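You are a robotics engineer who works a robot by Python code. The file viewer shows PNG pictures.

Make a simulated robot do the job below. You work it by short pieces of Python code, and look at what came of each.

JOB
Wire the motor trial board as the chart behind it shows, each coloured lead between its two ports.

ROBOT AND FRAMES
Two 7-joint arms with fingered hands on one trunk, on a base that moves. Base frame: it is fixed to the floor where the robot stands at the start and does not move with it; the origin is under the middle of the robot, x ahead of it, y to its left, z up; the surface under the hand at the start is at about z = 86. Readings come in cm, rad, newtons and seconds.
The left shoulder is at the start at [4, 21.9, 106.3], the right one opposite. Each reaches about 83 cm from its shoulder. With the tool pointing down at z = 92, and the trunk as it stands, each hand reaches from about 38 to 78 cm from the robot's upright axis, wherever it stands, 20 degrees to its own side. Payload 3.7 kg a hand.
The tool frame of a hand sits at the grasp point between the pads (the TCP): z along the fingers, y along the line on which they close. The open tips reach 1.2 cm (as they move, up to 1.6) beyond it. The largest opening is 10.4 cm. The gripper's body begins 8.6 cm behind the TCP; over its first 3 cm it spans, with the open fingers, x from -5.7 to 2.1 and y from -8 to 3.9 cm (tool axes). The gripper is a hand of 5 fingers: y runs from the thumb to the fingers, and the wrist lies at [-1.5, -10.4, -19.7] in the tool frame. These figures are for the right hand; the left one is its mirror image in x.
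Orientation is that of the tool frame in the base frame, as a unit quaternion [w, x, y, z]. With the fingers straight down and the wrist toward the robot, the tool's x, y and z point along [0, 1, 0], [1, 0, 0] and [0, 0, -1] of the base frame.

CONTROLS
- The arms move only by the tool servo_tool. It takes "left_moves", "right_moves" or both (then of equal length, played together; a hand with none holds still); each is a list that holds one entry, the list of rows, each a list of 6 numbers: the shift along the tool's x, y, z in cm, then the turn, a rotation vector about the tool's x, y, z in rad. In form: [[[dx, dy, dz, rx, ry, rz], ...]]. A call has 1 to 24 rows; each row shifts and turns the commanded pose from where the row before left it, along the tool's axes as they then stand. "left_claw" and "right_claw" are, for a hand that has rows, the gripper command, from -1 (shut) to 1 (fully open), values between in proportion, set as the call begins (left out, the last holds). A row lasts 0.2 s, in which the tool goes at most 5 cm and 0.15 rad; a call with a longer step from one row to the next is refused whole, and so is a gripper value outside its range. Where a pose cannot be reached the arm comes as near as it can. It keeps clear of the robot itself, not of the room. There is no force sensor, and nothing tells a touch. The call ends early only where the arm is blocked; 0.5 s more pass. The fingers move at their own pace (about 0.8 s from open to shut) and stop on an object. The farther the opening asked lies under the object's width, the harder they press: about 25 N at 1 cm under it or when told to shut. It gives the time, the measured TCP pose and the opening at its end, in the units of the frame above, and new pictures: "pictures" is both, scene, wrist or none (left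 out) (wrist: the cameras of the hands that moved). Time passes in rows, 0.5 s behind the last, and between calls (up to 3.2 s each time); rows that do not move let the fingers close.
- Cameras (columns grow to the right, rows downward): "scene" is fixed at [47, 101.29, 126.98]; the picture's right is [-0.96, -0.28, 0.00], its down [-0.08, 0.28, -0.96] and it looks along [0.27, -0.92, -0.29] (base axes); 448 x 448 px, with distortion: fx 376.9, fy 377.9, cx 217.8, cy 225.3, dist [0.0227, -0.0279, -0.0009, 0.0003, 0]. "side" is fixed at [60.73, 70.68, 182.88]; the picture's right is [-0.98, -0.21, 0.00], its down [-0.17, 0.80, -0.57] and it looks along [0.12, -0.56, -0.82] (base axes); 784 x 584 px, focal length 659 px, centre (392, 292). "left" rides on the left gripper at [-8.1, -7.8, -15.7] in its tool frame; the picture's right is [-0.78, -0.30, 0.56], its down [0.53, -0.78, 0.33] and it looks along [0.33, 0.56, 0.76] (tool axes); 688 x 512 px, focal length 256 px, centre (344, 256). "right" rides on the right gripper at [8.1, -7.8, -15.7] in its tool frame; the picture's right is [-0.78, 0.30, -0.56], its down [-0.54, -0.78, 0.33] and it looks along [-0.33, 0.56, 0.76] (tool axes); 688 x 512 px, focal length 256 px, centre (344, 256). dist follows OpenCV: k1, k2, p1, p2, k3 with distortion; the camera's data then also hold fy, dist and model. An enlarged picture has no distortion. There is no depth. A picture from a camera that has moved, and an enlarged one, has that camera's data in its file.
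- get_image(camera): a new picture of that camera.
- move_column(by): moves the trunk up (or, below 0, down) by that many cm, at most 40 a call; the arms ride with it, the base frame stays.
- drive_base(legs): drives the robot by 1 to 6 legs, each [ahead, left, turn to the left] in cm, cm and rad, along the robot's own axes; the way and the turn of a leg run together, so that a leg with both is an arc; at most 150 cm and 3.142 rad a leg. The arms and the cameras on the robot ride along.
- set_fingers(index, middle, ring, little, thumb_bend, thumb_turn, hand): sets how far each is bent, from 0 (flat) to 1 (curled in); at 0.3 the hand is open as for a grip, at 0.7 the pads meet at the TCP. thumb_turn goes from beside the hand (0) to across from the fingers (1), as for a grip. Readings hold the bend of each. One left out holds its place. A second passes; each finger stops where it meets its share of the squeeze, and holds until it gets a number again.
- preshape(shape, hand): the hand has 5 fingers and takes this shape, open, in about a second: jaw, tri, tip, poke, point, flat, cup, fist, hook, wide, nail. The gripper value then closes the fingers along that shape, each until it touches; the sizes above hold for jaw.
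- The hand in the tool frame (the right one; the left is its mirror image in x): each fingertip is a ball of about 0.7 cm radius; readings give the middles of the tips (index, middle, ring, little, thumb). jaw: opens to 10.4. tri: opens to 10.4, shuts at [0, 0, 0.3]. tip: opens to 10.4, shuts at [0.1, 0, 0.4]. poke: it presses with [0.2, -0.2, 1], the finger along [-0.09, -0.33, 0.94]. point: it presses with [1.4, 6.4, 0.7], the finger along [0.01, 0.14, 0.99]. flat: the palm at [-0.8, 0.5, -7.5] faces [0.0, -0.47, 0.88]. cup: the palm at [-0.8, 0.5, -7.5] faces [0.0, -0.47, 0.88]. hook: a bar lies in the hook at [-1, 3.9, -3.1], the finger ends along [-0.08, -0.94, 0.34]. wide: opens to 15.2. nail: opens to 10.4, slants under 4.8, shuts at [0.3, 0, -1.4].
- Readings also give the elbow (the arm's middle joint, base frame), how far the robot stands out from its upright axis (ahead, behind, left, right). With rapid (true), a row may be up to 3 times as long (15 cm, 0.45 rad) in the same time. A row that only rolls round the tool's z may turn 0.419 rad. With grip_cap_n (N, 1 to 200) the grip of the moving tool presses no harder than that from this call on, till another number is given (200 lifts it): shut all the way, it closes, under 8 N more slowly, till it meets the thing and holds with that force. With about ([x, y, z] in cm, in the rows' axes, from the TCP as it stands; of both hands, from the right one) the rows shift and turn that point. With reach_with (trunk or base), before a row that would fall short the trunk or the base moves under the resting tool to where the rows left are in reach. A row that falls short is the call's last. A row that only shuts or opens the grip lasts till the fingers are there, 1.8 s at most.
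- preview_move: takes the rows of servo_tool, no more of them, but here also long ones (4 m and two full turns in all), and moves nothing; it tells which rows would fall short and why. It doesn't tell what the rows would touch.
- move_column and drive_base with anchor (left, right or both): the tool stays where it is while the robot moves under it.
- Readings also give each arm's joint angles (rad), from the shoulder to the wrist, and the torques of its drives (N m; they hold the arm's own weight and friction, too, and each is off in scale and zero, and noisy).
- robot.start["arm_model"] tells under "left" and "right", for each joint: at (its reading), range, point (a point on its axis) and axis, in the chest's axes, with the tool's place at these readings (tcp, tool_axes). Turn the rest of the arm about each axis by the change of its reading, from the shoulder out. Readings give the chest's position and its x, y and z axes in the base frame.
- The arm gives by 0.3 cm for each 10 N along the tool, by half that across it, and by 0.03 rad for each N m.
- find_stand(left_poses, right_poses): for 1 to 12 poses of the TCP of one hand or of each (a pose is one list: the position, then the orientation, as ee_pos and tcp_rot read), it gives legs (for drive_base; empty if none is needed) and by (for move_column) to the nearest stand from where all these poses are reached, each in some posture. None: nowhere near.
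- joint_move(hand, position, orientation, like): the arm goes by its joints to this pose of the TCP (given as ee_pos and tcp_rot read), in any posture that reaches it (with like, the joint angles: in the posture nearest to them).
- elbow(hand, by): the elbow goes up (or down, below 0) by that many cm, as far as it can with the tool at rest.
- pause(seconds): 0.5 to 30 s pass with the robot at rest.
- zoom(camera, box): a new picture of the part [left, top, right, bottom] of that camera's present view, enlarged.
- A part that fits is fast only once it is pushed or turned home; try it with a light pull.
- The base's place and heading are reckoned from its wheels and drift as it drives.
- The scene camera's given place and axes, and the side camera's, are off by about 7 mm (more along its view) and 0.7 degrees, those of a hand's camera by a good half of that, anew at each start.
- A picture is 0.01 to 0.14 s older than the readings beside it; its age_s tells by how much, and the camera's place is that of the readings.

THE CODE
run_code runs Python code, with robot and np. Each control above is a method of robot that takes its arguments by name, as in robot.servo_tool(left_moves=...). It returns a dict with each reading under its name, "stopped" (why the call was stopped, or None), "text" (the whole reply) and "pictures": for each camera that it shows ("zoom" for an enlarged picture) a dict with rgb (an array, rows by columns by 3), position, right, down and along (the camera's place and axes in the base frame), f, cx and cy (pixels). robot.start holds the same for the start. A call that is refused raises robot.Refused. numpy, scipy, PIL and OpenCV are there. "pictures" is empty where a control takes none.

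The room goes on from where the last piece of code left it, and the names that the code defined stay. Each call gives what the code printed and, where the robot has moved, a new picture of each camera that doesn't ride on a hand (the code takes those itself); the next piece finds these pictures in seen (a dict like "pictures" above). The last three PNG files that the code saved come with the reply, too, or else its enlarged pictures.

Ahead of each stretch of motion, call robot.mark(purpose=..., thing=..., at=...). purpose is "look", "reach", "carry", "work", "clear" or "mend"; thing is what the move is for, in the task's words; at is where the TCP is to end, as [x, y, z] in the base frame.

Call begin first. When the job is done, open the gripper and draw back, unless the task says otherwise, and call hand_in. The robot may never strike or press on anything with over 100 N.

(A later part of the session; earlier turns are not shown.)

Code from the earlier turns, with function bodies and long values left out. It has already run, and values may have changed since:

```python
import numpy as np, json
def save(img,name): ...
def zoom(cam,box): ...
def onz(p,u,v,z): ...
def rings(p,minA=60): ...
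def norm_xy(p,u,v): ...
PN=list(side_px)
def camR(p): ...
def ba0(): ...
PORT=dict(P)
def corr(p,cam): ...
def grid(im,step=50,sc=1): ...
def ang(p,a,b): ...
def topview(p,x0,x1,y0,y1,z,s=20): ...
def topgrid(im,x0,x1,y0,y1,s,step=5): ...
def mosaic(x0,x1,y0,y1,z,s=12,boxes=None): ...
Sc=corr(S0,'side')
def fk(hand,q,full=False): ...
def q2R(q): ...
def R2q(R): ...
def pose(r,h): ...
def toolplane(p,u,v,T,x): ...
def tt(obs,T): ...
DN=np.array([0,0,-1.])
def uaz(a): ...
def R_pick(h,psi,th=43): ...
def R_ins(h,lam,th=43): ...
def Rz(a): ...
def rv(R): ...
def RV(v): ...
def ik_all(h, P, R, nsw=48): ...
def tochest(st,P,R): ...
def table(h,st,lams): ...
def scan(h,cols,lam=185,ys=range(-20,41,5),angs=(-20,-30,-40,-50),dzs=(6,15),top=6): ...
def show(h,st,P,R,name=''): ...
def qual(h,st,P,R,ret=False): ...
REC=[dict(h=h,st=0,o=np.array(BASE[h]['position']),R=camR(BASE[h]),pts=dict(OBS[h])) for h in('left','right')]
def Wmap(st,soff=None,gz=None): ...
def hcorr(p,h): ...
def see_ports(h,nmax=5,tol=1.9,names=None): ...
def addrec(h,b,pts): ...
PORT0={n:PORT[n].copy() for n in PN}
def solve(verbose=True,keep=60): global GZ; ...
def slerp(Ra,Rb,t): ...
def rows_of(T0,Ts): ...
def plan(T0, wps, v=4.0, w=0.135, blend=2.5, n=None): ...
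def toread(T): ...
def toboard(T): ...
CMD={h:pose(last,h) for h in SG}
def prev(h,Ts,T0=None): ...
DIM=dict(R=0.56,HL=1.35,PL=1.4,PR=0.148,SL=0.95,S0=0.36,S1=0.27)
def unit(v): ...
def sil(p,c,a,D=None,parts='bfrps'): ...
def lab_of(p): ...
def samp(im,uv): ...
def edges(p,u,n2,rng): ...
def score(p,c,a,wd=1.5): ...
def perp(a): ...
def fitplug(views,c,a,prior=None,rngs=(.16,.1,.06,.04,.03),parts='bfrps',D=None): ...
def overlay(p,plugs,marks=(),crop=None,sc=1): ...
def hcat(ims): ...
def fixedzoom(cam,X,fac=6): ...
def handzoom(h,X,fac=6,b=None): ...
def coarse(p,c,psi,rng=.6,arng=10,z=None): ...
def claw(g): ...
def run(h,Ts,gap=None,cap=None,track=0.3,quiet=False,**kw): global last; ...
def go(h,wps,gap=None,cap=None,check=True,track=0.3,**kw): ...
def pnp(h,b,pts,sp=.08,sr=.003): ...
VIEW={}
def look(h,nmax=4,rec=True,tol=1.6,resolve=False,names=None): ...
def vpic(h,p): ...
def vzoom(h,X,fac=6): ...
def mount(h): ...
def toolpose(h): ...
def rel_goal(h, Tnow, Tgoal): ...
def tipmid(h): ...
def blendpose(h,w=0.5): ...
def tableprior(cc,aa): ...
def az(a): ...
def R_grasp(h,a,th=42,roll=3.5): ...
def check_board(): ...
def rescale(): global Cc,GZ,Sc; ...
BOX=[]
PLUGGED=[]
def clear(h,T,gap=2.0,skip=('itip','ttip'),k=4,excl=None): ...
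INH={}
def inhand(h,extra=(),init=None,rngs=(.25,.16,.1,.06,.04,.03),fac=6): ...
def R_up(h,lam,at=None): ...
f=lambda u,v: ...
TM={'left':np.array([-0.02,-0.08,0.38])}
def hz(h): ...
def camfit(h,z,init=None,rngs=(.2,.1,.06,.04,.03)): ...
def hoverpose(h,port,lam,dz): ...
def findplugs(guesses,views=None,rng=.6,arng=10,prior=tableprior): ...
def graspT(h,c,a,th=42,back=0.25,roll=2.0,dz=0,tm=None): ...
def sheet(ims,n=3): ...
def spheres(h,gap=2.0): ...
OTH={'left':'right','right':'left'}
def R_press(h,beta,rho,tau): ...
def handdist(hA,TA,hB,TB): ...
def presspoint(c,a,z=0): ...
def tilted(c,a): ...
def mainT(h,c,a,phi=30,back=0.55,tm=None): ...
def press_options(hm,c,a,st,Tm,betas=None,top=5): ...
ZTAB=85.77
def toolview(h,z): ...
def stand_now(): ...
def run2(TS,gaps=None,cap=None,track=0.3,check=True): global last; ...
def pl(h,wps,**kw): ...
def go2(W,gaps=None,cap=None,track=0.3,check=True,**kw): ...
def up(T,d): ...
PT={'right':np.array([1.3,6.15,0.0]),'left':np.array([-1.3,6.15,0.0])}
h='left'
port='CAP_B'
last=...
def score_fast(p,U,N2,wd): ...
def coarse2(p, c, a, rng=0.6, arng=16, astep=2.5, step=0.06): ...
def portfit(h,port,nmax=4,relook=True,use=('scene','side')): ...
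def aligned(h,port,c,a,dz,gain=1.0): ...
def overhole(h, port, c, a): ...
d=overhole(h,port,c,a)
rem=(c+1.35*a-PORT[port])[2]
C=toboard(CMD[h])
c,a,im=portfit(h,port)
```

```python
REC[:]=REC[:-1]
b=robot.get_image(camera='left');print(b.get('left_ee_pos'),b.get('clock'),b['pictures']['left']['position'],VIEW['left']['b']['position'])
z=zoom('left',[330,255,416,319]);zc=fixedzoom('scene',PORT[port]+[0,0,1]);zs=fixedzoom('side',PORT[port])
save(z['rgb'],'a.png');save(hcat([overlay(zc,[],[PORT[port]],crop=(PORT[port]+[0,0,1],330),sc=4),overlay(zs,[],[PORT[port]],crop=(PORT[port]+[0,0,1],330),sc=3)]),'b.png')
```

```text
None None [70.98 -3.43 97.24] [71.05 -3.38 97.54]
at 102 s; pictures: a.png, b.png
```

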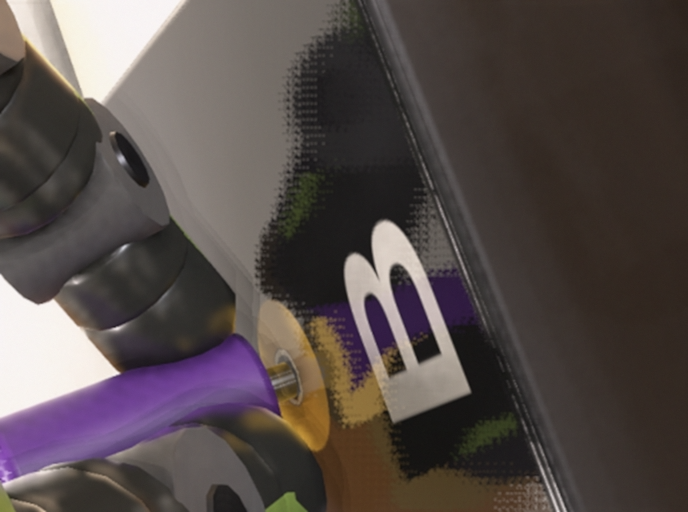

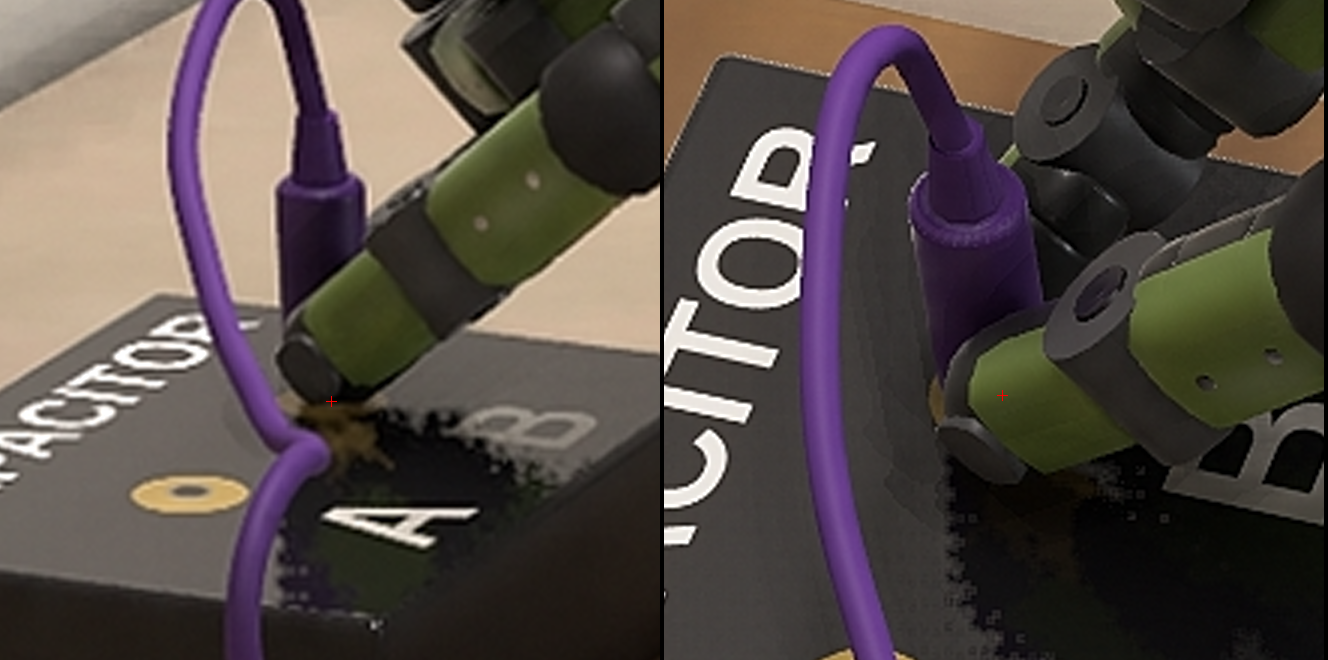

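```python
v=look(h,tol=1.2);P_=PORT[port]
z=vzoom(h,P_+[0,0,1.3],6)
best=[]
for g in np.arange(0,0.8,0.04): best.append((round(g,2),[round(float(score(p,P_+[0,0,1.35+g],DN)),2) for p in(z,zc,zs)]))
print(best)
c,a,inl=fitplug([z,zc,zs],P_+[0,0,1.65],DN,parts='bfrs',rngs=(.15,.08,.05,.03),prior=lambda cc,aa:(cc+aa*1.9-P_)[:2]/0.05);print(c+1.35*a-P_,a,inl)
save(hcat([overlay(p,[(c,a)],[P_],crop=(P_+[0,0,1.3],260),sc=s) for p,s in zip([z,zc,zs],(1,4,3))]),'a.png')
```

```text
look left 3 shift [-0.05 -0.08  0.07] [0.18 0.07 0.02] rms 0.55
[(np.float64(0.0), [1.58, 2.93, 2.44]), (np.float64(0.04), [1.66, 2.98, 2.5]), (np.float64(0.08), [1.9, 3.15, 2.49]), (np.float64(0.12), [1.7, 3.27, 2.54]), (np.float64(0.16), [1.48, 3.32, 2.56]), (np.float64(0.2), [1.63, 3.27, 2.54]), (np.float64(0.24), [1.93, 3.21, 2.51]), (np.float64(0.28), [1.84, 3.23, 2.49]), (np.float64(0.32), [1.7, 3.27, 2.47]), (np.float64(0.36), [1.76, 3.28, 2.45]), (np.float64(0.4), [2.1, 3.24, 2.42]), (np.float64(0.44), [2.01, 3.21, 2.38]), (np.float64(0.48), [1.7, 3.12, 2.36]), (np.float64(0.52), [1.49, 2.98, 2.4]), (np.float64(0.56), [1.52, 2.93, 2.45]), (np.float64(0.6), [1.58, 2.93, 2.49]), (np.float64(0.64), [1.49, 2.92, 2.5]), (np.float64(0.68), [1.45, 2.89, 2.49]), (np.float64(0.72), [1.5, 2.87, 2.45]), (np.float64(0.76), [1.64, 2.85, 2.4])]
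[0.06 0.04 0.38] [-0.01 -0.01 -1.  ] [0.41 0.7  0.64]
at 102 s; pictures: a.png
```

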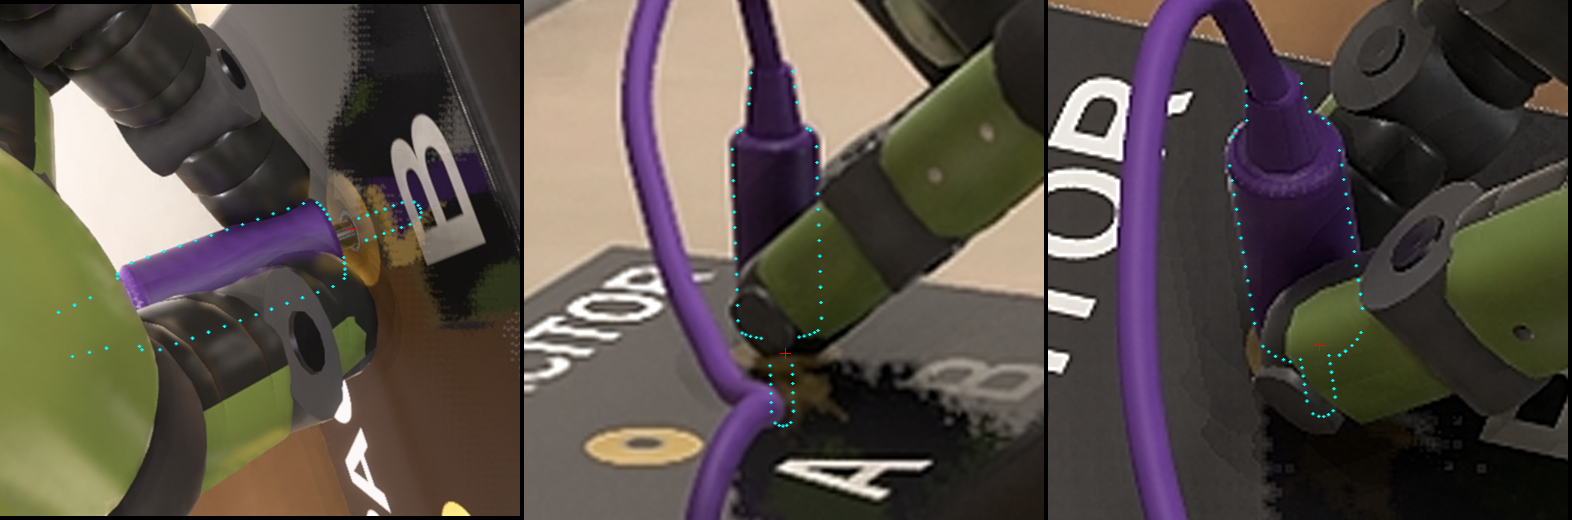

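```python
def at_axis(h,port,z):   # tool pose with the middle of the tips on the port's axis, z above the box
    T=toolpose(h);g=T[0]+T[1]@tipmid(h);return (T[0]+PORT[port]+[0,0,z]-g,T[1])
T=toolpose(h);print('tips at',T[0]+T[1]@tipmid(h)-PORT[port],'cmd-seen',toboard(CMD[h])[0]-T[0])
Rk=toboard(CMD[h])[1];G0=(PORT[port]+[0,0,4.0]-Rk@TM[h],Rk)
robot.mark(purpose='work',thing='purple plug into CAPACITOR B',at=G0[0].tolist())
run(h,[toread(up(G0,-2.7)),toread(up(G0,-2.2)),toread(up(G0,-0.8)),toread(G0)],gap=1.8,track=0.3)
v=look(h,tol=1.2);T=toolpose(h);print('tips at',T[0]+T[1]@tipmid(h)-PORT[port])
z=vzoom(h,P_+[0,0,2.3],5);zc=fixedzoom('scene',P_+[0,0,2]);zs=fixedzoom('side',P_+[0,0,2])
c,a,inl=fitplug([z,zc,zs],P_+[0,0,1.7],DN,parts='bfrs',rngs=(.2,.12,.08,.05,.03));print(c+1.35*a-P_,a,inl)
save(hcat([overlay(p,[(c,a)],[P_],crop=(P_+[0,0,2],260),sc=s) for p,s in zip([z,zc,zs],(1,4,3))]),'a.png')
```

```text
tips at [-0.29  0.05  1.24] cmd-seen [ 0.22  0.33 -0.11]
at [89.52 -5.99 94.61] err [ 0.1  -0.01 -0.14] [-0.03  0.32  0.01] gap 1.84 q [0.791, 0.6, -0.41, 1.232, 0.445, -0.953, -0.808] chest z 121.03
look left 2 shift [-0.04 -0.15  0.07] [ 0.01 -0.01  0.09] rms 0.71
tips at [-0.04 -0.21  3.83]
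[-0.    0.05  0.42] [-0.03  0.   -1.  ] [0.93 0.73 0.61]
at 103 s; pictures: scene, side, a.png
```

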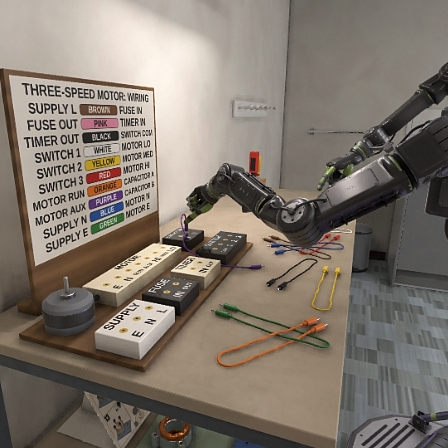

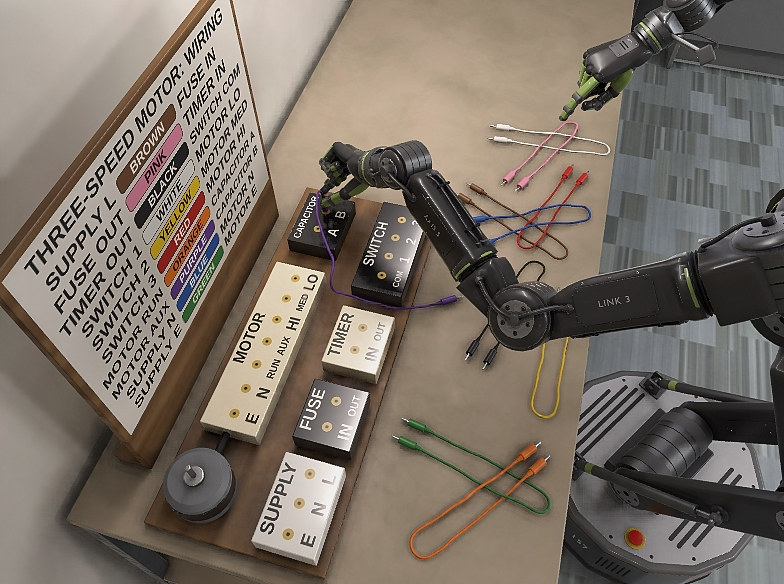

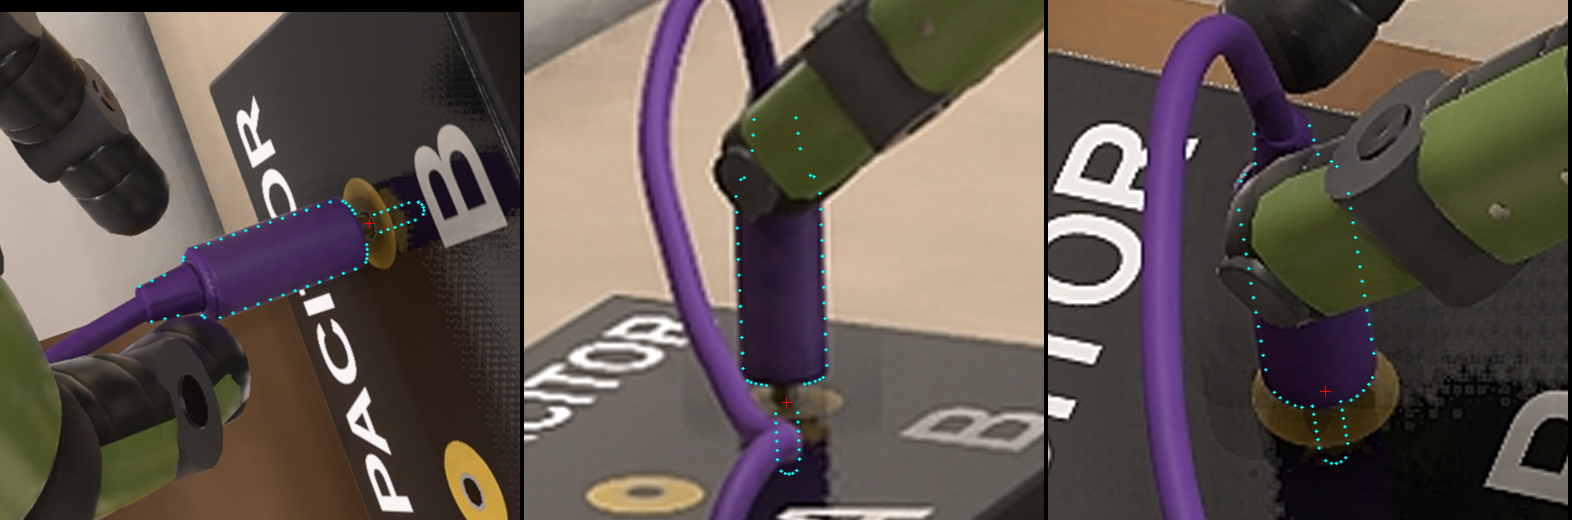

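```python
g=T[0]+T[1]@tipmid(h);want=c-2.15*a;print(want-g)
C=up(toboard(CMD[h]),want-g)
run(h,[toread(C)]*2,gap=0,cap=25,track=0);print(last['left_fingertips'])
z1=hz(h)
run(h,[toread(up(C,-d)) for d in(.4,.8,1.1,1.25)],track=0);print(last['left_fingertips'],last['left_joint torques'])
v=look(h,rec=False);T=toolpose(h);print('tips at',T[0]+T[1]@tipmid(h)-PORT[port])
z=vzoom(h,P_+[0,0,2.0],5);zc=fixedzoom('scene',P_+[0,0,2]);zs=fixedzoom('side',P_+[0,0,2])
c,a=coarse2(z,P_+[0,0,1.55],DN,.4,5)
c,a,inl=fitplug([z,zc,zs],c,a,parts='bfrs',rngs=(.15,.08,.05,.03));print(c+1.35*a-P_,a,inl)
save(hcat([overlay(p,[(c,a)],[P_],crop=(P_+[0,0,2],260),sc=s) for p,s in zip([z,zc,zs],(1,4,3))]),'a.png');save(z1['rgb'],'b.png')
```

```text
[0.13 0.25 0.09]
at [89.5  -5.83 94.81] err [-0.08 -0.1   0.01] [-0.03 -0.04  0.1 ] gap 0.0 q [0.789, 0.606, -0.408, 1.237, 0.452, -0.955, -0.812] chest z 121.03
[[-0.02, 0.5, 0.48], [0.84, -0.29, -4.81], [2.52, -0.68, -5.63], [3.7, -0.84, -6.3], [0.06, -0.92, 0.39]]
at [89.39 -5.88 94.29] err [-0.19 -0.15  0.74] [-0.42 -0.6   0.  ] gap 0.0 q [0.777, 0.602, -0.408, 1.227, 0.442, -0.923, -0.806] chest z 121.05
[[-0.11, 0.64, 0.45], [0.78, -0.19, -5.78], [2.53, -0.48, -6.46], [3.66, -0.63, -7.09], [0.17, -0.85, 0.31]] [8.19, 3.92, 2.44, -0.11, 0.49, -0.86, 0.31]
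look left 3 shift [-0.01 -0.13  0.02] [0.21 0.14 0.15] rms 0.72
tips at [0.09 0.01 3.55]
[-0.01 -0.01 -0.01] [-0.  0. -1.] [0.8  0.86 0.61]
at 105 s; pictures: scene, side, a.png, b.png
```

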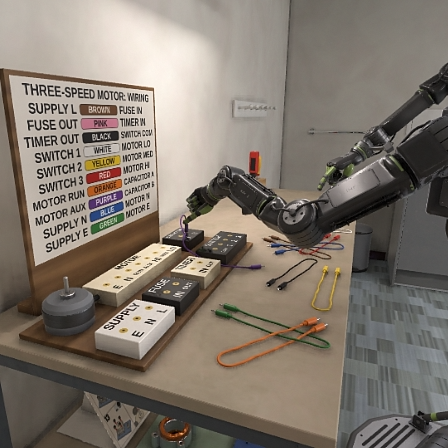

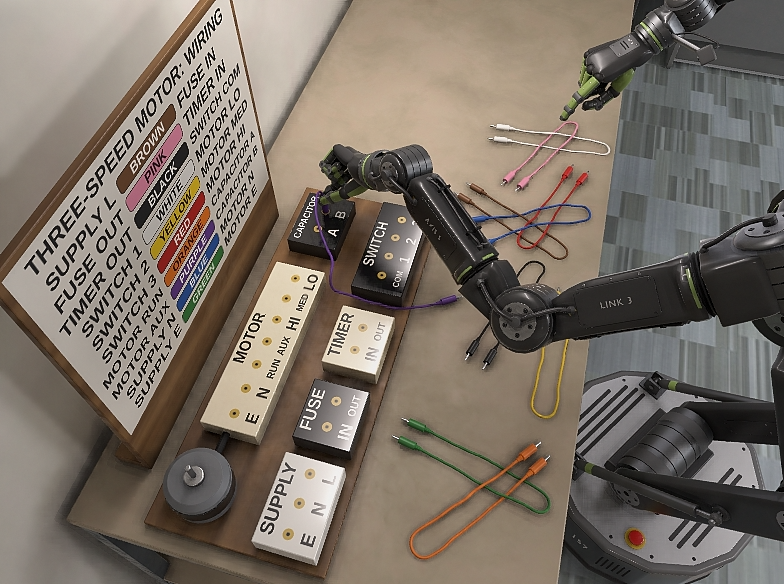

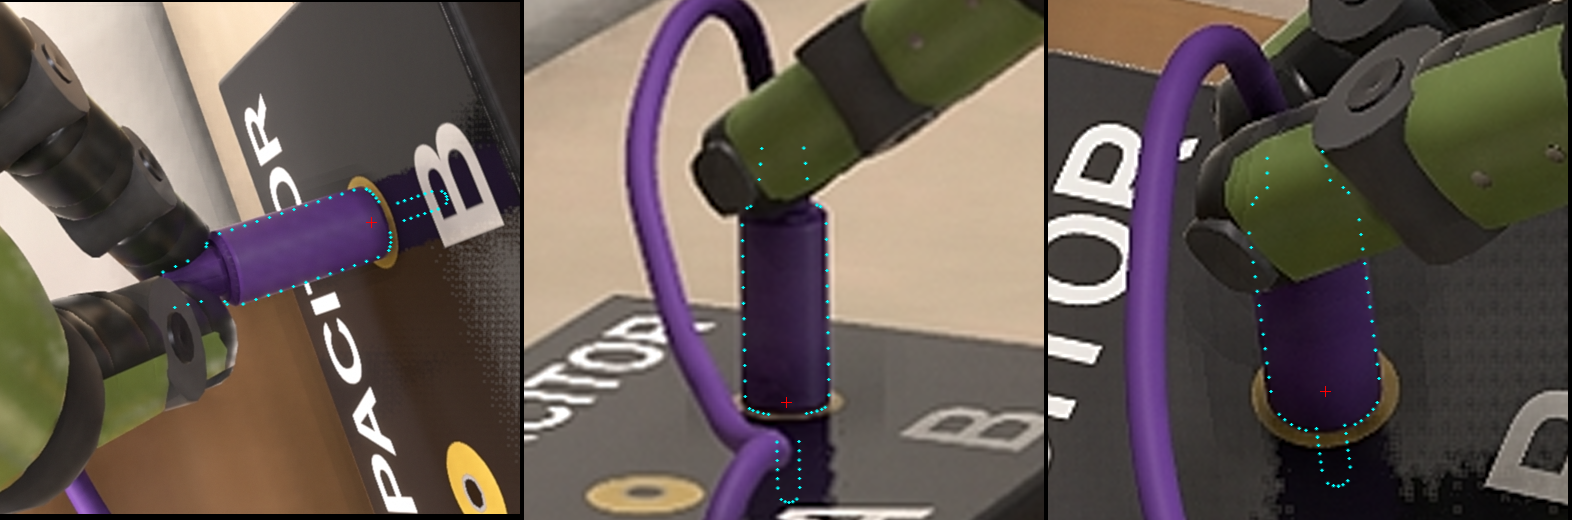

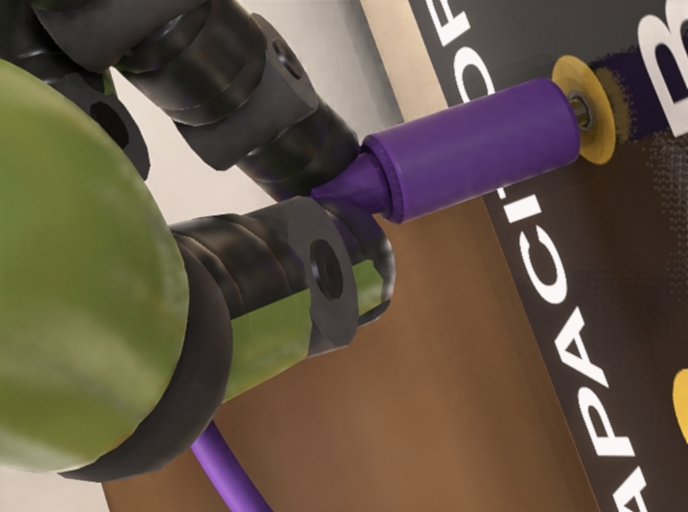

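```python
run(h,[toread(up(C,-d)) for d in(.8,.4,0,-.2)],cap=2,track=0);print(last['left_fingertips'])
def seatfit(h,port,relook=True,g0=0.1,use=('scene','side')):
    P_=PORT[port]
    if relook: look(h,rec=False,tol=1.2)
    z=vzoom(h,P_+[0,0,2.0],5);ex=[fixedzoom(k,P_+[0,0,2]) for k in use]
    c,a=coarse2(z,P_+[0,0,1.35+g0],DN,.45,5)
    c,a,inl=fitplug([z]+ex,c,a,parts='bfrs',rngs=(.15,.08,.05,.03),prior=lambda cc,aa:np.r_[(cc+aa*1.9-P_)[:2]/0.1,aa[:2]/0.05]);print('face - port',c+1.35*a-P_,a,inl)
    return c,a,hcat([overlay(p,[(c,a)],[P_],crop=(P_+[0,0,2],220),sc=s) for p,s in zip([z]+ex,(1,3.5,2.5))])
c,a,im=seatfit(h,port);save(im,'a.png');T=toolpose(h);print('tips at',T[0]+T[1]@tipmid(h)-PORT[port])
```

```text
at [89.65 -5.66 94.75] err [ 0.07  0.07 -0.25] [-0.02  0.23  0.01] gap 0.0 q [0.787, 0.609, -0.408, 1.243, 0.456, -0.958, -0.81] chest z 121.06
[[-0.18, 0.55, 0.46], [0.75, -0.28, -5.53], [2.47, -0.47, -6.28], [3.62, -0.69, -6.85], [-0.11, -0.99, 0.43]]
look left 3 shift [ 0.01 -0.17  0.07] [0.15 0.1  0.12] rms 0.79
face - port [-0.02  0.04  0.01] [ 0.01 -0.03 -1.  ] [0.91 0.73 0.55]
tips at [0.02 0.27 3.86]
at 107 s; pictures: scene, side, a.png
```

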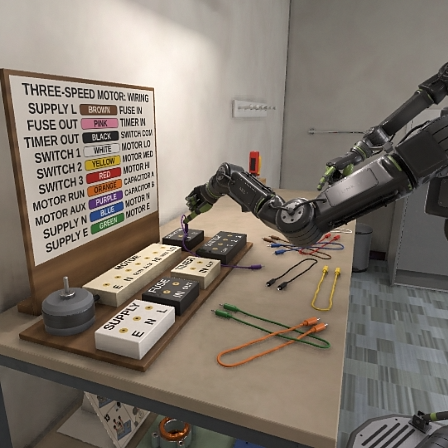

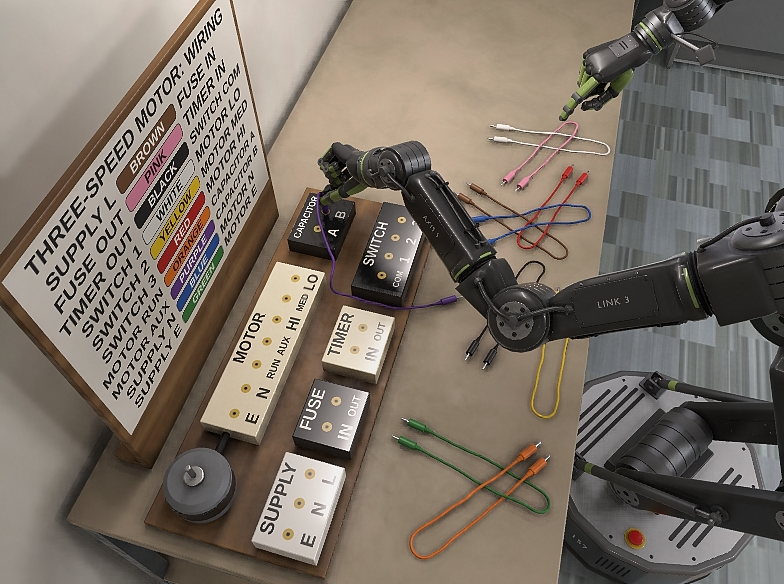

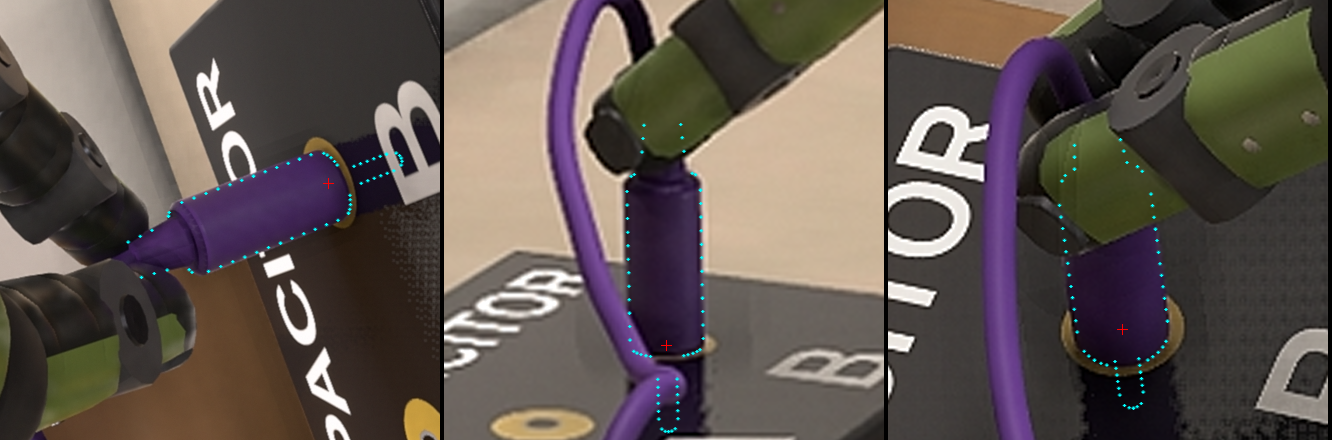

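```python
PLUGGED.append('CAP_B')
X=onz(Sc,449,300,86.4);zs=fixedzoom('side',X);zc=fixedzoom('scene',X)
c,a=coarse(zs,X,185,.8,20);c,a,inl=fitplug([zs,zc],c,a,rngs=(.3,.16,.1,.06,.04,.03));print(c,az(a),np.degrees(np.arcsin(-a[2])),inl)
save(hcat([overlay(p,[(c,a)],crop=(X,300),sc=s) for p,s in((zs,1.5),(zc,2))]),'a.png')
c2,a2=c,a;st=stand_now()
for hm in('left','right'):
  for phi in(22,30):
    for dy in(-12,0,12):
        Tm=mainT(hm,c2,uaz(az(a2)+dy),phi);print(hm,phi,dy,clear(hm,Tm,1.8,k=1),qual(hm,st,*Tm,ret=True))
Tm=mainT('left',c2,a2,28)
for o in press_options('left',c2,a2,st,Tm,top=5): print([float(x) for x in o])
```

```text
[64.57  5.79 86.33] -148.63829245149574 0.6697446612754369 [0.93 1.  ]
left 22 -12 [(0.12, 'lPIP', 'SW_3')] (np.float64(0.9318881900448899), array([ 0.27,  1.23, -0.45,  1.53,  1.93, -1.03, -0.61]), array([  8.71,  51.38, -10.54]), np.float64(46.87226421691993))
left 22 0 [(0.5, 'lPIP', 'SW_3')] (np.float64(0.8615417639187901), array([-0.03,  1.05,  0.01,  1.65,  1.61, -1.09, -0.32]), array([  5.42,  49.37, -15.69]), np.float64(44.328589036182606))
left 22 12 [(1.15, 'lPIP', 'SW_3')] (np.float64(0.739183929386499), array([-0.11,  0.83,  0.25,  1.77,  1.31, -1.19, -0.1 ]), array([  3.41,  45.66, -20.94]), np.float64(41.67564967058512))
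left 30 -12 [(-0.17, 'lPIP', 'SW_3')] (np.float64(0.8167457569355554), array([ 0.32,  1.14, -0.42,  1.38,  1.98, -1.19, -0.64]), array([  9.97,  50.3 , -12.63]), np.float64(49.56067806595274))
left 30 0 [(0.25, 'lPIP', 'SW_3')] (np.float64(0.958764717655956), array([ 0.07,  1.15, -0.2 ,  1.53,  1.9 , -1.03, -0.43]), array([  6.7 ,  50.69, -12.91]), np.float64(46.88316663601453))
left 30 12 [(0.39, 'lMCP', 'SW_3')] (np.float64(0.8469152105552913), array([-0.13,  0.96,  0.16,  1.67,  1.58, -1.07, -0.15]), array([  3.45,  47.93, -18.05]), np.float64(44.02006832827825))
Traceback (most recent call last):
  File "code66", line 10, in <module>
    Tm=mainT(hm,c2,uaz(az(a2)+dy),phi);print(hm,phi,dy,clear(hm,Tm,1.8,k=1),qual(hm,st,*Tm,ret=True))
  File "code45", line 27, in mainT
    c2,a2=tilted(c,a);R=R_pick(h,az(a),phi);return c2-back*a2-R@(TM[h] if tm is None else tm),R
                                                                 ~~^^^
KeyError: 'right'
at 107 s; pictures: a.png
```

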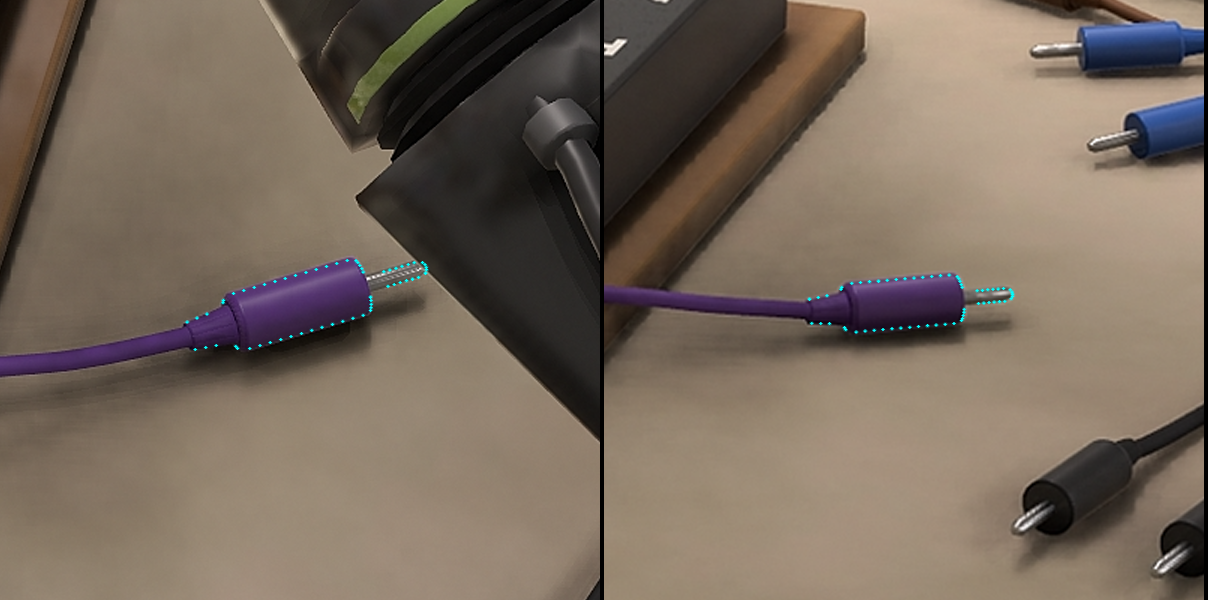

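```python
TM['right']=np.array([0.02,-0.08,0.38]);TM['left']=np.array([-0.02,-0.08,0.34])
def mainT(h,c,a,phi=30,back=0.55,tm=None,dy=0):
    c2,a2=tilted(c,a);R=R_pick(h,az(a)+dy,phi);return c2-back*a2+[0,0,0.08]-R@(TM[h] if tm is None else tm),R
def pressT(hp,c,a,o,z=0): R=R_press(hp,*o);return presspoint(c,a,z)-R@PT[hp],R
def lean(h):
    R=toboard(CMD[h])[1];v=-R[:,2].copy();v[2]=0;return unit(v)
def retreat(h,d=3.0,z=5.0):
    C=toboard(CMD[h]);return [up(C,lean(h)*d+[0,0,0.6]),up(C,lean(h)*(d+2)+[0,0,z])]
def nominal_hover(h,port,lam,th=46,dz=0.7):
    R=R_ins(h,lam,th);return PORT[port]+[0,0,dz+3.1]-R@TM[h],R
JOB=dict(hm='left',c=c2,a=a2,phi=25,dy=6)
Tm=mainT('left',c2,a2,25,dy=6);print(clear('left',Tm,1.8))
opts=press_options('left',c2,a2,st,Tm,top=5)
for o in opts: print([float(x) for x in o])
JOB['po']=opts[0][1:4];Tp=pressT('right',c2,a2,JOB['po'])
C=toboard(CMD['left'])
WL=retreat('left')+[(np.array([70,3,99.]),slerp(C[1],Tm[1],0.6)),up(Tm,6),up(Tm,1.8)]
Hn=nominal_hover('left','M_AUX',190)
print(prev('left',[toread(w) for w in WL+[Tm,up(Tm,5),(np.array([76,12,99.]),slerp(Tm[1],Hn[1],0.7)),up(Hn,3),Hn,up(Hn,-2.5)]]).split('\n')[0])
print(prev('right',[toread(w) for w in [up(Tp,[-2,-3,8]),up(Tp,1.6),Tp]]).split('\n')[0])
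print(len(pl('left',WL)))
```

```text
[(0.69, 'lPIP', 'SW_3'), (1.06, 'lMCP', 'SW_3'), (1.27, 'rPIP', 'SW_3'), (1.32, 'lPIP', 'board')]
[0.88, 60.0, -12.0, -30.0, 0.24, 7.7, 1.3, 1.21]
[0.87, 45.0, -12.0, -15.0, 0.22, 7.3, 1.3, 1.57]
[0.86, 30.0, -12.0, 0.0, 0.22, 7.1, 1.4, 1.68]
[0.85, 45.0, -12.0, -30.0, 0.22, 7.7, 1.3, 1.21]
[0.85, 30.0, -12.0, 15.0, 0.24, 7.2, 1.4, 1.02]
every row is in reach
every row is in reach
14
at 107 s; pictures: scene, side
```

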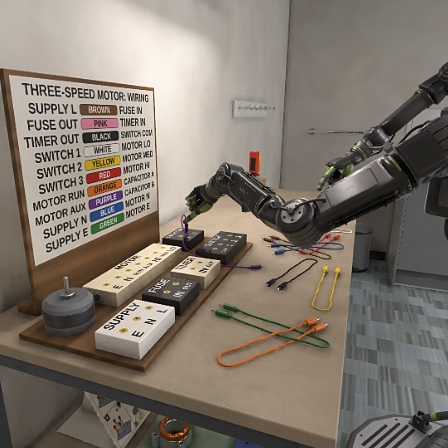

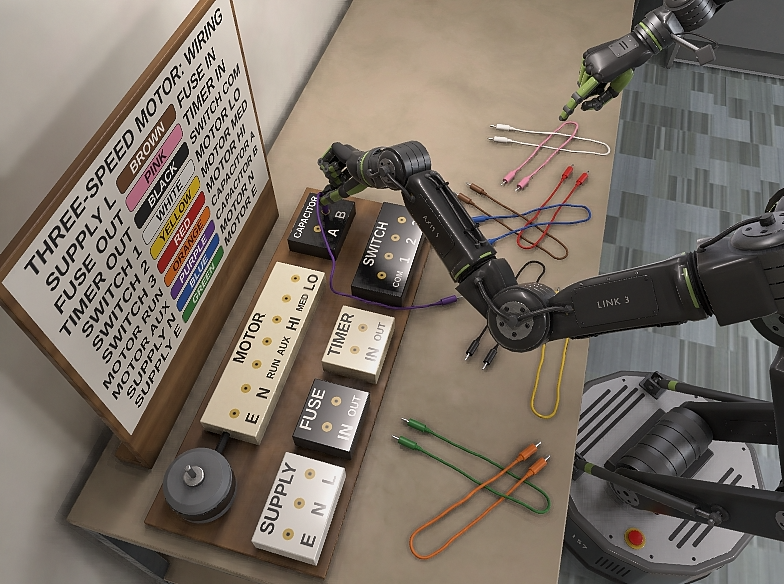

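```python
def release(h,thing,d=3.0,z=5.0,gap=1.9):
    W=retreat(h,d,z);robot.mark(purpose='clear',thing=thing,at=W[-1][0].tolist())
    return run2({h:[CMD[h]]*1+pl(h,W,v=2.6,blend=1.2)},gaps={h:gap},cap=20)
def tipsW(h): T=toolpose(h);return [T[0]+T[1]@np.array(f) for f in last[h+'_fingertips']]
def stage(J,viam=(),viap=(),hm_h=1.8,hp_h=1.6,gap=1.9,**kw):
    hm=J['hm'];hp=OTH[hm];Tm=mainT(hm,J['c'],J['a'],J['phi'],dy=J['dy']);Tp=pressT(hp,J['c'],J['a'],J['po'])
    robot.mark(purpose='reach',thing=J['name'],at=Tm[0].tolist())
    back=-Tp[1][:,1]*[1,1,0]*2
    ok=go2({hm:list(viam)+[up(Tm,6),up(Tm,hm_h)],hp:list(viap)+[up(Tp,back+[0,0,7]),up(Tp,hp_h)]},gaps={hm:gap},**kw)
    if not ok: return False
    return stagelook(J)
def stagelook(J,rng=.5):
    hm=J['hm'];hp=OTH[hm];look(hp,3);look(hm,4)
    c,a=J['c'],J['a'];zm=vzoom(hm,c+a*.7,6);zp=vzoom(hp,c+a*.7,6)
    # each camera's own fit on the table's plane, so that each hand is aimed by its own eye
    out={}
    for h_,z in((hm,zm),(hp,zp)):
        cc,aa=coarse2(z,c,a,rng,10);o,d=z['position'],unit(cc-z['position']);cc=o+d*(c[2]-o[2])/d[2];aa=unit(aa-d*(aa[2]-a[2])/d[2])
        out[h_]=fitplug([z],cc,aa,prior=lambda x,y:[(x[2]-c[2])/0.01,(y[2]-a[2])/0.01],rngs=(.12,.06,.04,.03));print(h_,out[h_][0],'%.1f'%az(out[h_][1]),out[h_][2])
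    J['fit']=out;mk=[tipsW(hp)[0],tipsW(hm)[0],tipsW(hm)[4]]
    save(hcat([overlay(zm,[out[hm][:2]],mk),overlay(zp,[out[hp][:2]],mk)]),'a.png');return True
JOB['name']='purple lead, second plug';JOB['po']=(45,-12,-15)
release('left','purple lead, first plug')
zs=fixedzoom('side',c2);zc=fixedzoom('scene',c2);c,a=coarse(zs,c2,az(a2),.8,15);c2,a2,inl=fitplug([zs,zc],c,a,rngs=(.2,.1,.06,.04,.03));print(c2,az(a2),a2[2],inl)
JOB['c'],JOB['a']=c2,a2;Tm=mainT('left',c2,a2,25,dy=6);print(clear('left',Tm,1.8,k=2))
C=toboard(CMD['left'])
if clear('left',Tm,1.8,k=1)[0][0]>0.3: stage(JOB,viam=[(np.array([71,3,99.]),slerp(C[1],Tm[1],0.6))])
```

```text
left t 109.2 at [ 84.95  -7.43 100.17] err [0.05 0.08 0.17] [0.1  0.13 0.04] gap 2.06 q [ 0.79  0.62 -0.41  1.49  0.41 -1.18 -0.7 ] chest z 121.03
[64.58  5.75 86.32] -147.7610976311741 -0.01225746234100964 [0.93 1.  ]
[(0.73, 'lPIP', 'SW_3'), (1.06, 'lMCP', 'SW_3')]
left t 112.2 at [64.76  6.38 88.99] err [-0.08  0.01 -0.19] [-0.05  0.07 -0.05] gap 2.06 q [ 0.07  0.58  0.45  1.73  1.19 -1.58 -0.26] chest z 121.16
right t 112.2 at [59.33 -0.67 87.62] err [ 0.02 -0.1  -0.01] [-0.02 -0.26 -0.  ] gap 9.6 q [ 1.32 -0.2  -1.85  1.3  -2.35  0.51 -2.73] chest z 121.16
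look right 0 shift [0. 0. 0.] [0. 0. 0.] rms 0.00
look left 5 shift [-0.06 -0.06  0.13] [ 0.05 -0.07  0.01] rms 0.51
left [64.61  5.73 86.32] -148.5 [0.64]
right [64.81  5.85 86.32] -148.2 [0.49]
at 112 s; pictures: scene, side, a.png
```

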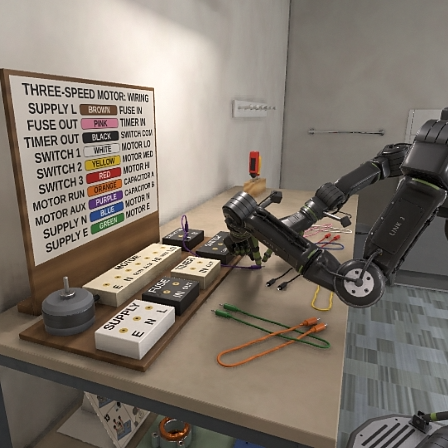

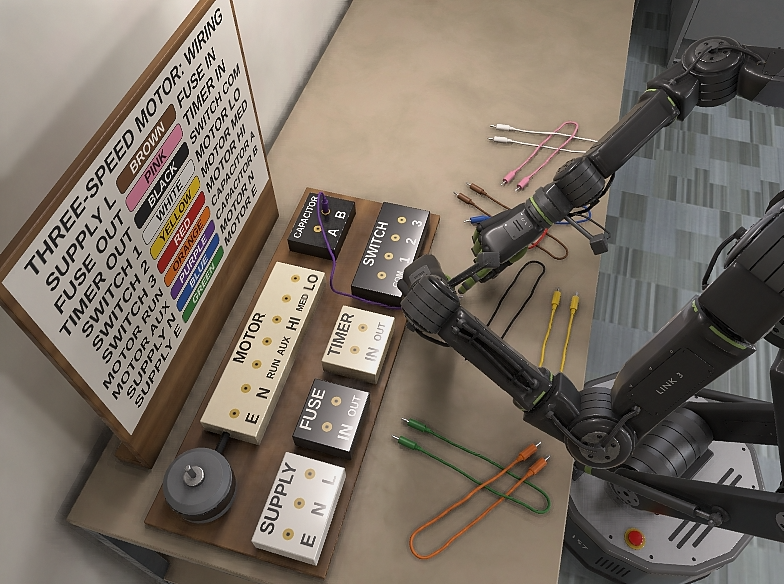

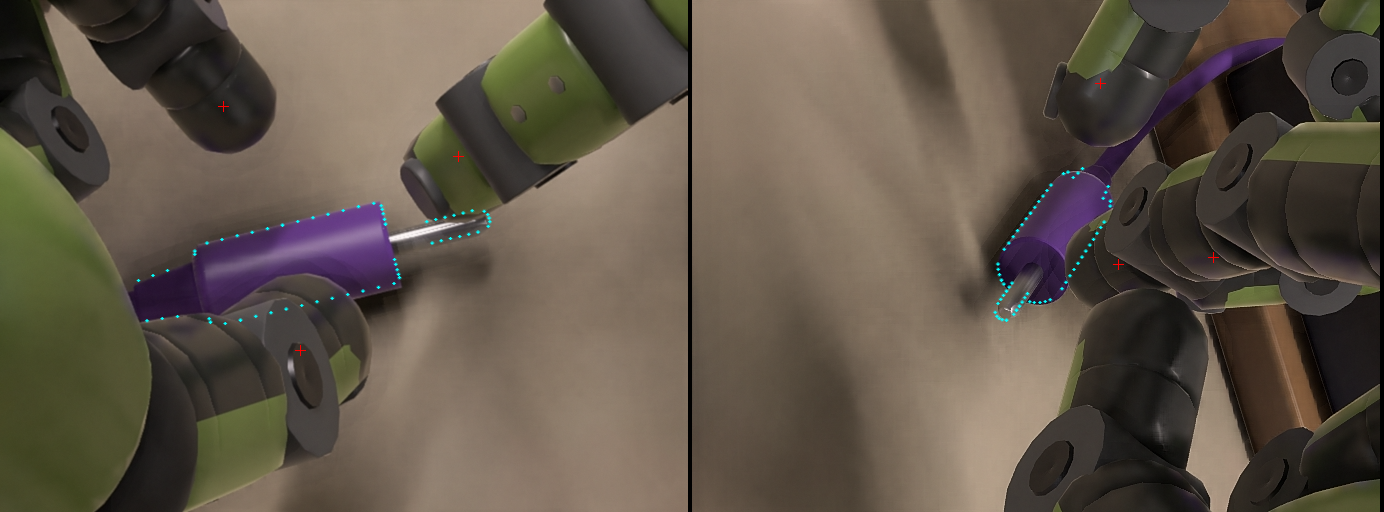

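```python
solve();s=rescale();print(s);solve();s2=rescale();print(s2)
cen=np.mean([PORT0[n] for n in PN],0);s*=s2
BOX[:]=[(n,cen+(m-cen)*s,hs*s) for n,m,hs in BOX];ZTAB=cen[2]+(ZTAB-cen[2])*s;ZPL=cen[2]+(86.32-cen[2])*s
def tableprior(cc,aa): return [(cc[2]-ZPL)/0.04,aa[2]/0.02]
for k in('R','HL','PL','PR'): print(k,DIM[k]*s,end=' ')
JOB['c']=cen+(JOB['c']-cen)*s;print(ZTAB,ZPL,PORT['M_AUX'])
stagelook(JOB)
```

```text
rms 0.86 N 34
left [-0.16 -0.16 -0.1 ] [ 0.07 -0.18 -0.35] +- [0.03 0.03 0.07]
right [-0.19 -0.29 -0.2 ] [ 0.04 -0.23  0.29] +- [0.06 0.06 0.09]
GZ -0.15 [ 0.    0.   -0.01] +- [0.04 0.   0.   0.  ] stand [ 0.24 -0.44] -0.32 last e [0.08 0.   0.02] [ 0.02 -0.08  0.  ]
0.9935557088272375
rms 0.7 N 34
left [-0.16 -0.16 -0.1 ] [ 0.07 -0.18 -0.35] +- [0.03 0.03 0.07]
right [-0.19 -0.3  -0.19] [ 0.03 -0.23  0.29] +- [0.06 0.06 0.09]
GZ -0.15 [ 0.  0. -0.] +- [0.04 0.   0.   0.  ] stand [ 0.24 -0.44] -0.32 last e [ 0.07 -0.    0.02] [ 0.03 -0.07 -0.01]
0.9999438930530858
R 0.5563599795319027 HL 1.3412249506572653 PL 1.3908999488297566 PR 0.14703799459057426 85.79958968997717 86.34601466987456 [91.65 22.34 90.32]
look right 0 shift [0. 0. 0.] [0. 0. 0.] rms 0.00
look left 5 shift [ 0.08 -0.    0.03] [ 0.06 -0.04 -0.01] rms 0.29
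left [64.74  5.82 86.35] -148.5 [0.67]
right [64.78  5.83 86.35] -148.4 [0.52]
at 112 s; pictures: a.png
```

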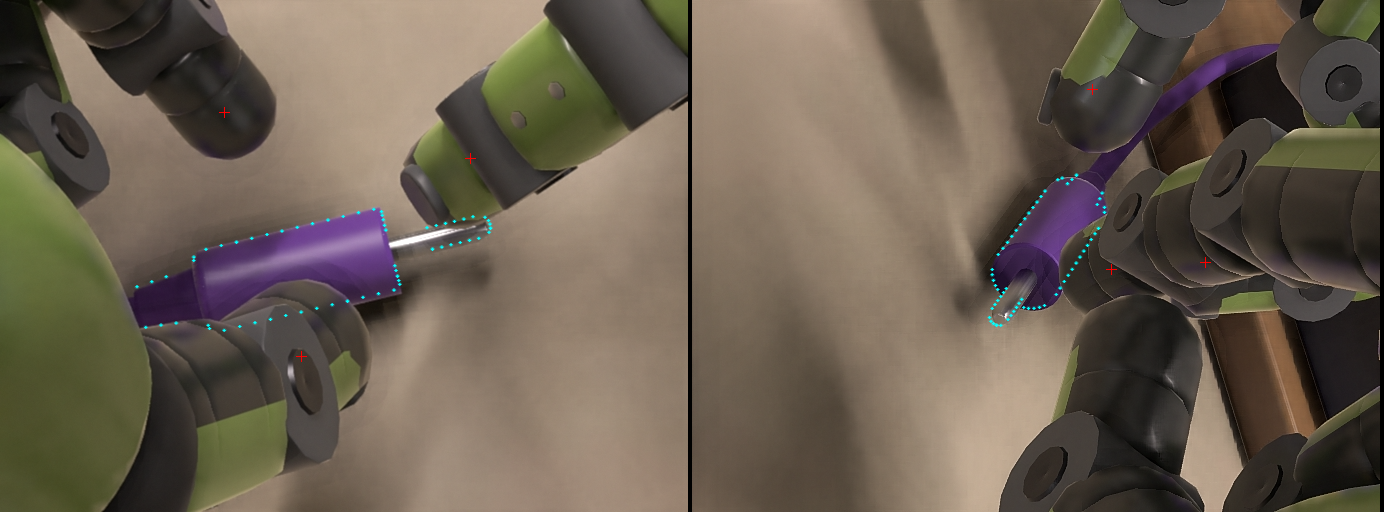

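```python
def press(J,dz=-0.05):
    hm=J['hm'];hp=OTH[hm];cm,am,_=J['fit'][hm];cp,ap,_=J['fit'][hp]
    if np.linalg.norm(cp-cm)>0.5 or abs(ap@am)<0.99: print('fits differ');cp,ap=cm,am
    PT[hp]=np.array(last[hp+'_fingertips'][0])
    Tm=mainT(hm,cm,am,J['phi'],tm=tipmid(hm),dy=J['dy']);Tp=pressT(hp,(cp+cm)/2,unit(ap+am),J['po'],dz)
    robot.mark(purpose='work',thing=J['name'],at=Tm[0].tolist())
    gm=rel_goal(hm,toolpose(hm),Tm);gp=rel_goal(hp,toolpose(hp),Tp)
    run2({hm:[toread(up(gm,d)) for d in(1.3,0.7,0.2,0)],hp:[toread(up(gp,d)) for d in(1.0,0.5,0.15,0)]},track=0)
    J['tilt']=tilted(cm,am);return presslook(J)
def presslook(J):
    hm=J['hm'];hp=OTH[hm];look(hp,2,rec=False);look(hm,3)
    ct,at=J['tilt'];zm=vzoom(hm,ct+at*.5,6);zp=vzoom(hp,ct+at*.5,6)
    c,a=coarse2(zm,ct,at,.5,15);o,d=zm['position'],unit(c-zm['position']);c=o+d*(ct[2]-o[2])/d[2]
    c1,a1,inl1=fitplug([zm],c,a,parts='bfrs',rngs=(.12,.08,.05,.03),prior=lambda x,y:[(x[2]-ct[2])/0.25,(y[2]-at[2])/0.15])
    c,a,inl=fitplug([zm,zp],c1,a1,parts='bfrs',rngs=(.15,.08,.05,.03))
    T=toolpose(hm);INH[hm]=(T[1].T@(c-T[0]),T[1].T@a);g=T[0]+T[1]@tipmid(hm);d=c-g;off=d-(d@a)*a
    print('own view',c1,a1,inl1);print('plug',c,'nose %.1f'%np.degrees(np.arcsin(-a[2])),'az %.1f'%az(a),inl,'| axis - tips',off,'along %.2f'%(d@a),'yaw %.1f'%np.degrees(np.arcsin(INH[hm][1][1])),'presser',tipsW(hp)[0]-(c+2.3*a))
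    J['tilt']=(c,a);J['off']=off;mk=[tipsW(hp)[0],tipsW(hm)[0],tipsW(hm)[4]]
    save(hcat([overlay(zm,[(c,a)],mk),overlay(zp,[(c,a)],mk)]),'a.png')
press(JOB)
```

```text
left t 113.3 at [65.02  6.46 87.67] err [ 0.05  0.13 -0.01] [ 0.17 -0.03  0.12] gap 2.06 q [ 0.07  0.57  0.43  1.69  1.18 -1.56 -0.3 ] chest z 121.11
right t 113.3 at [59.44 -0.42 86.2 ] err [-0.09 -0.06  0.2 ] [ 0.33 -0.25  0.06] gap 9.6 q [ 1.2  -0.2  -1.76  1.25 -2.36  0.54 -2.87] chest z 121.11
look right 0 shift [0. 0. 0.] [0. 0. 0.] rms 0.00
look left 5 shift [-0.02  0.04 -0.03] [ 0.01 -0.02  0.05] rms 0.23
own view [64.6   6.1  87.02] [-0.86 -0.48 -0.17] [0.82]
plug [64.58  6.13 87.08] nose 7.6 az -151.8 [0.7  0.34] | axis - tips [-0.17  0.33 -0.  ] along 0.35 yaw -9.4 presser [ 0.2  -0.22  0.22]
at 114 s; pictures: scene, side, a.png
```

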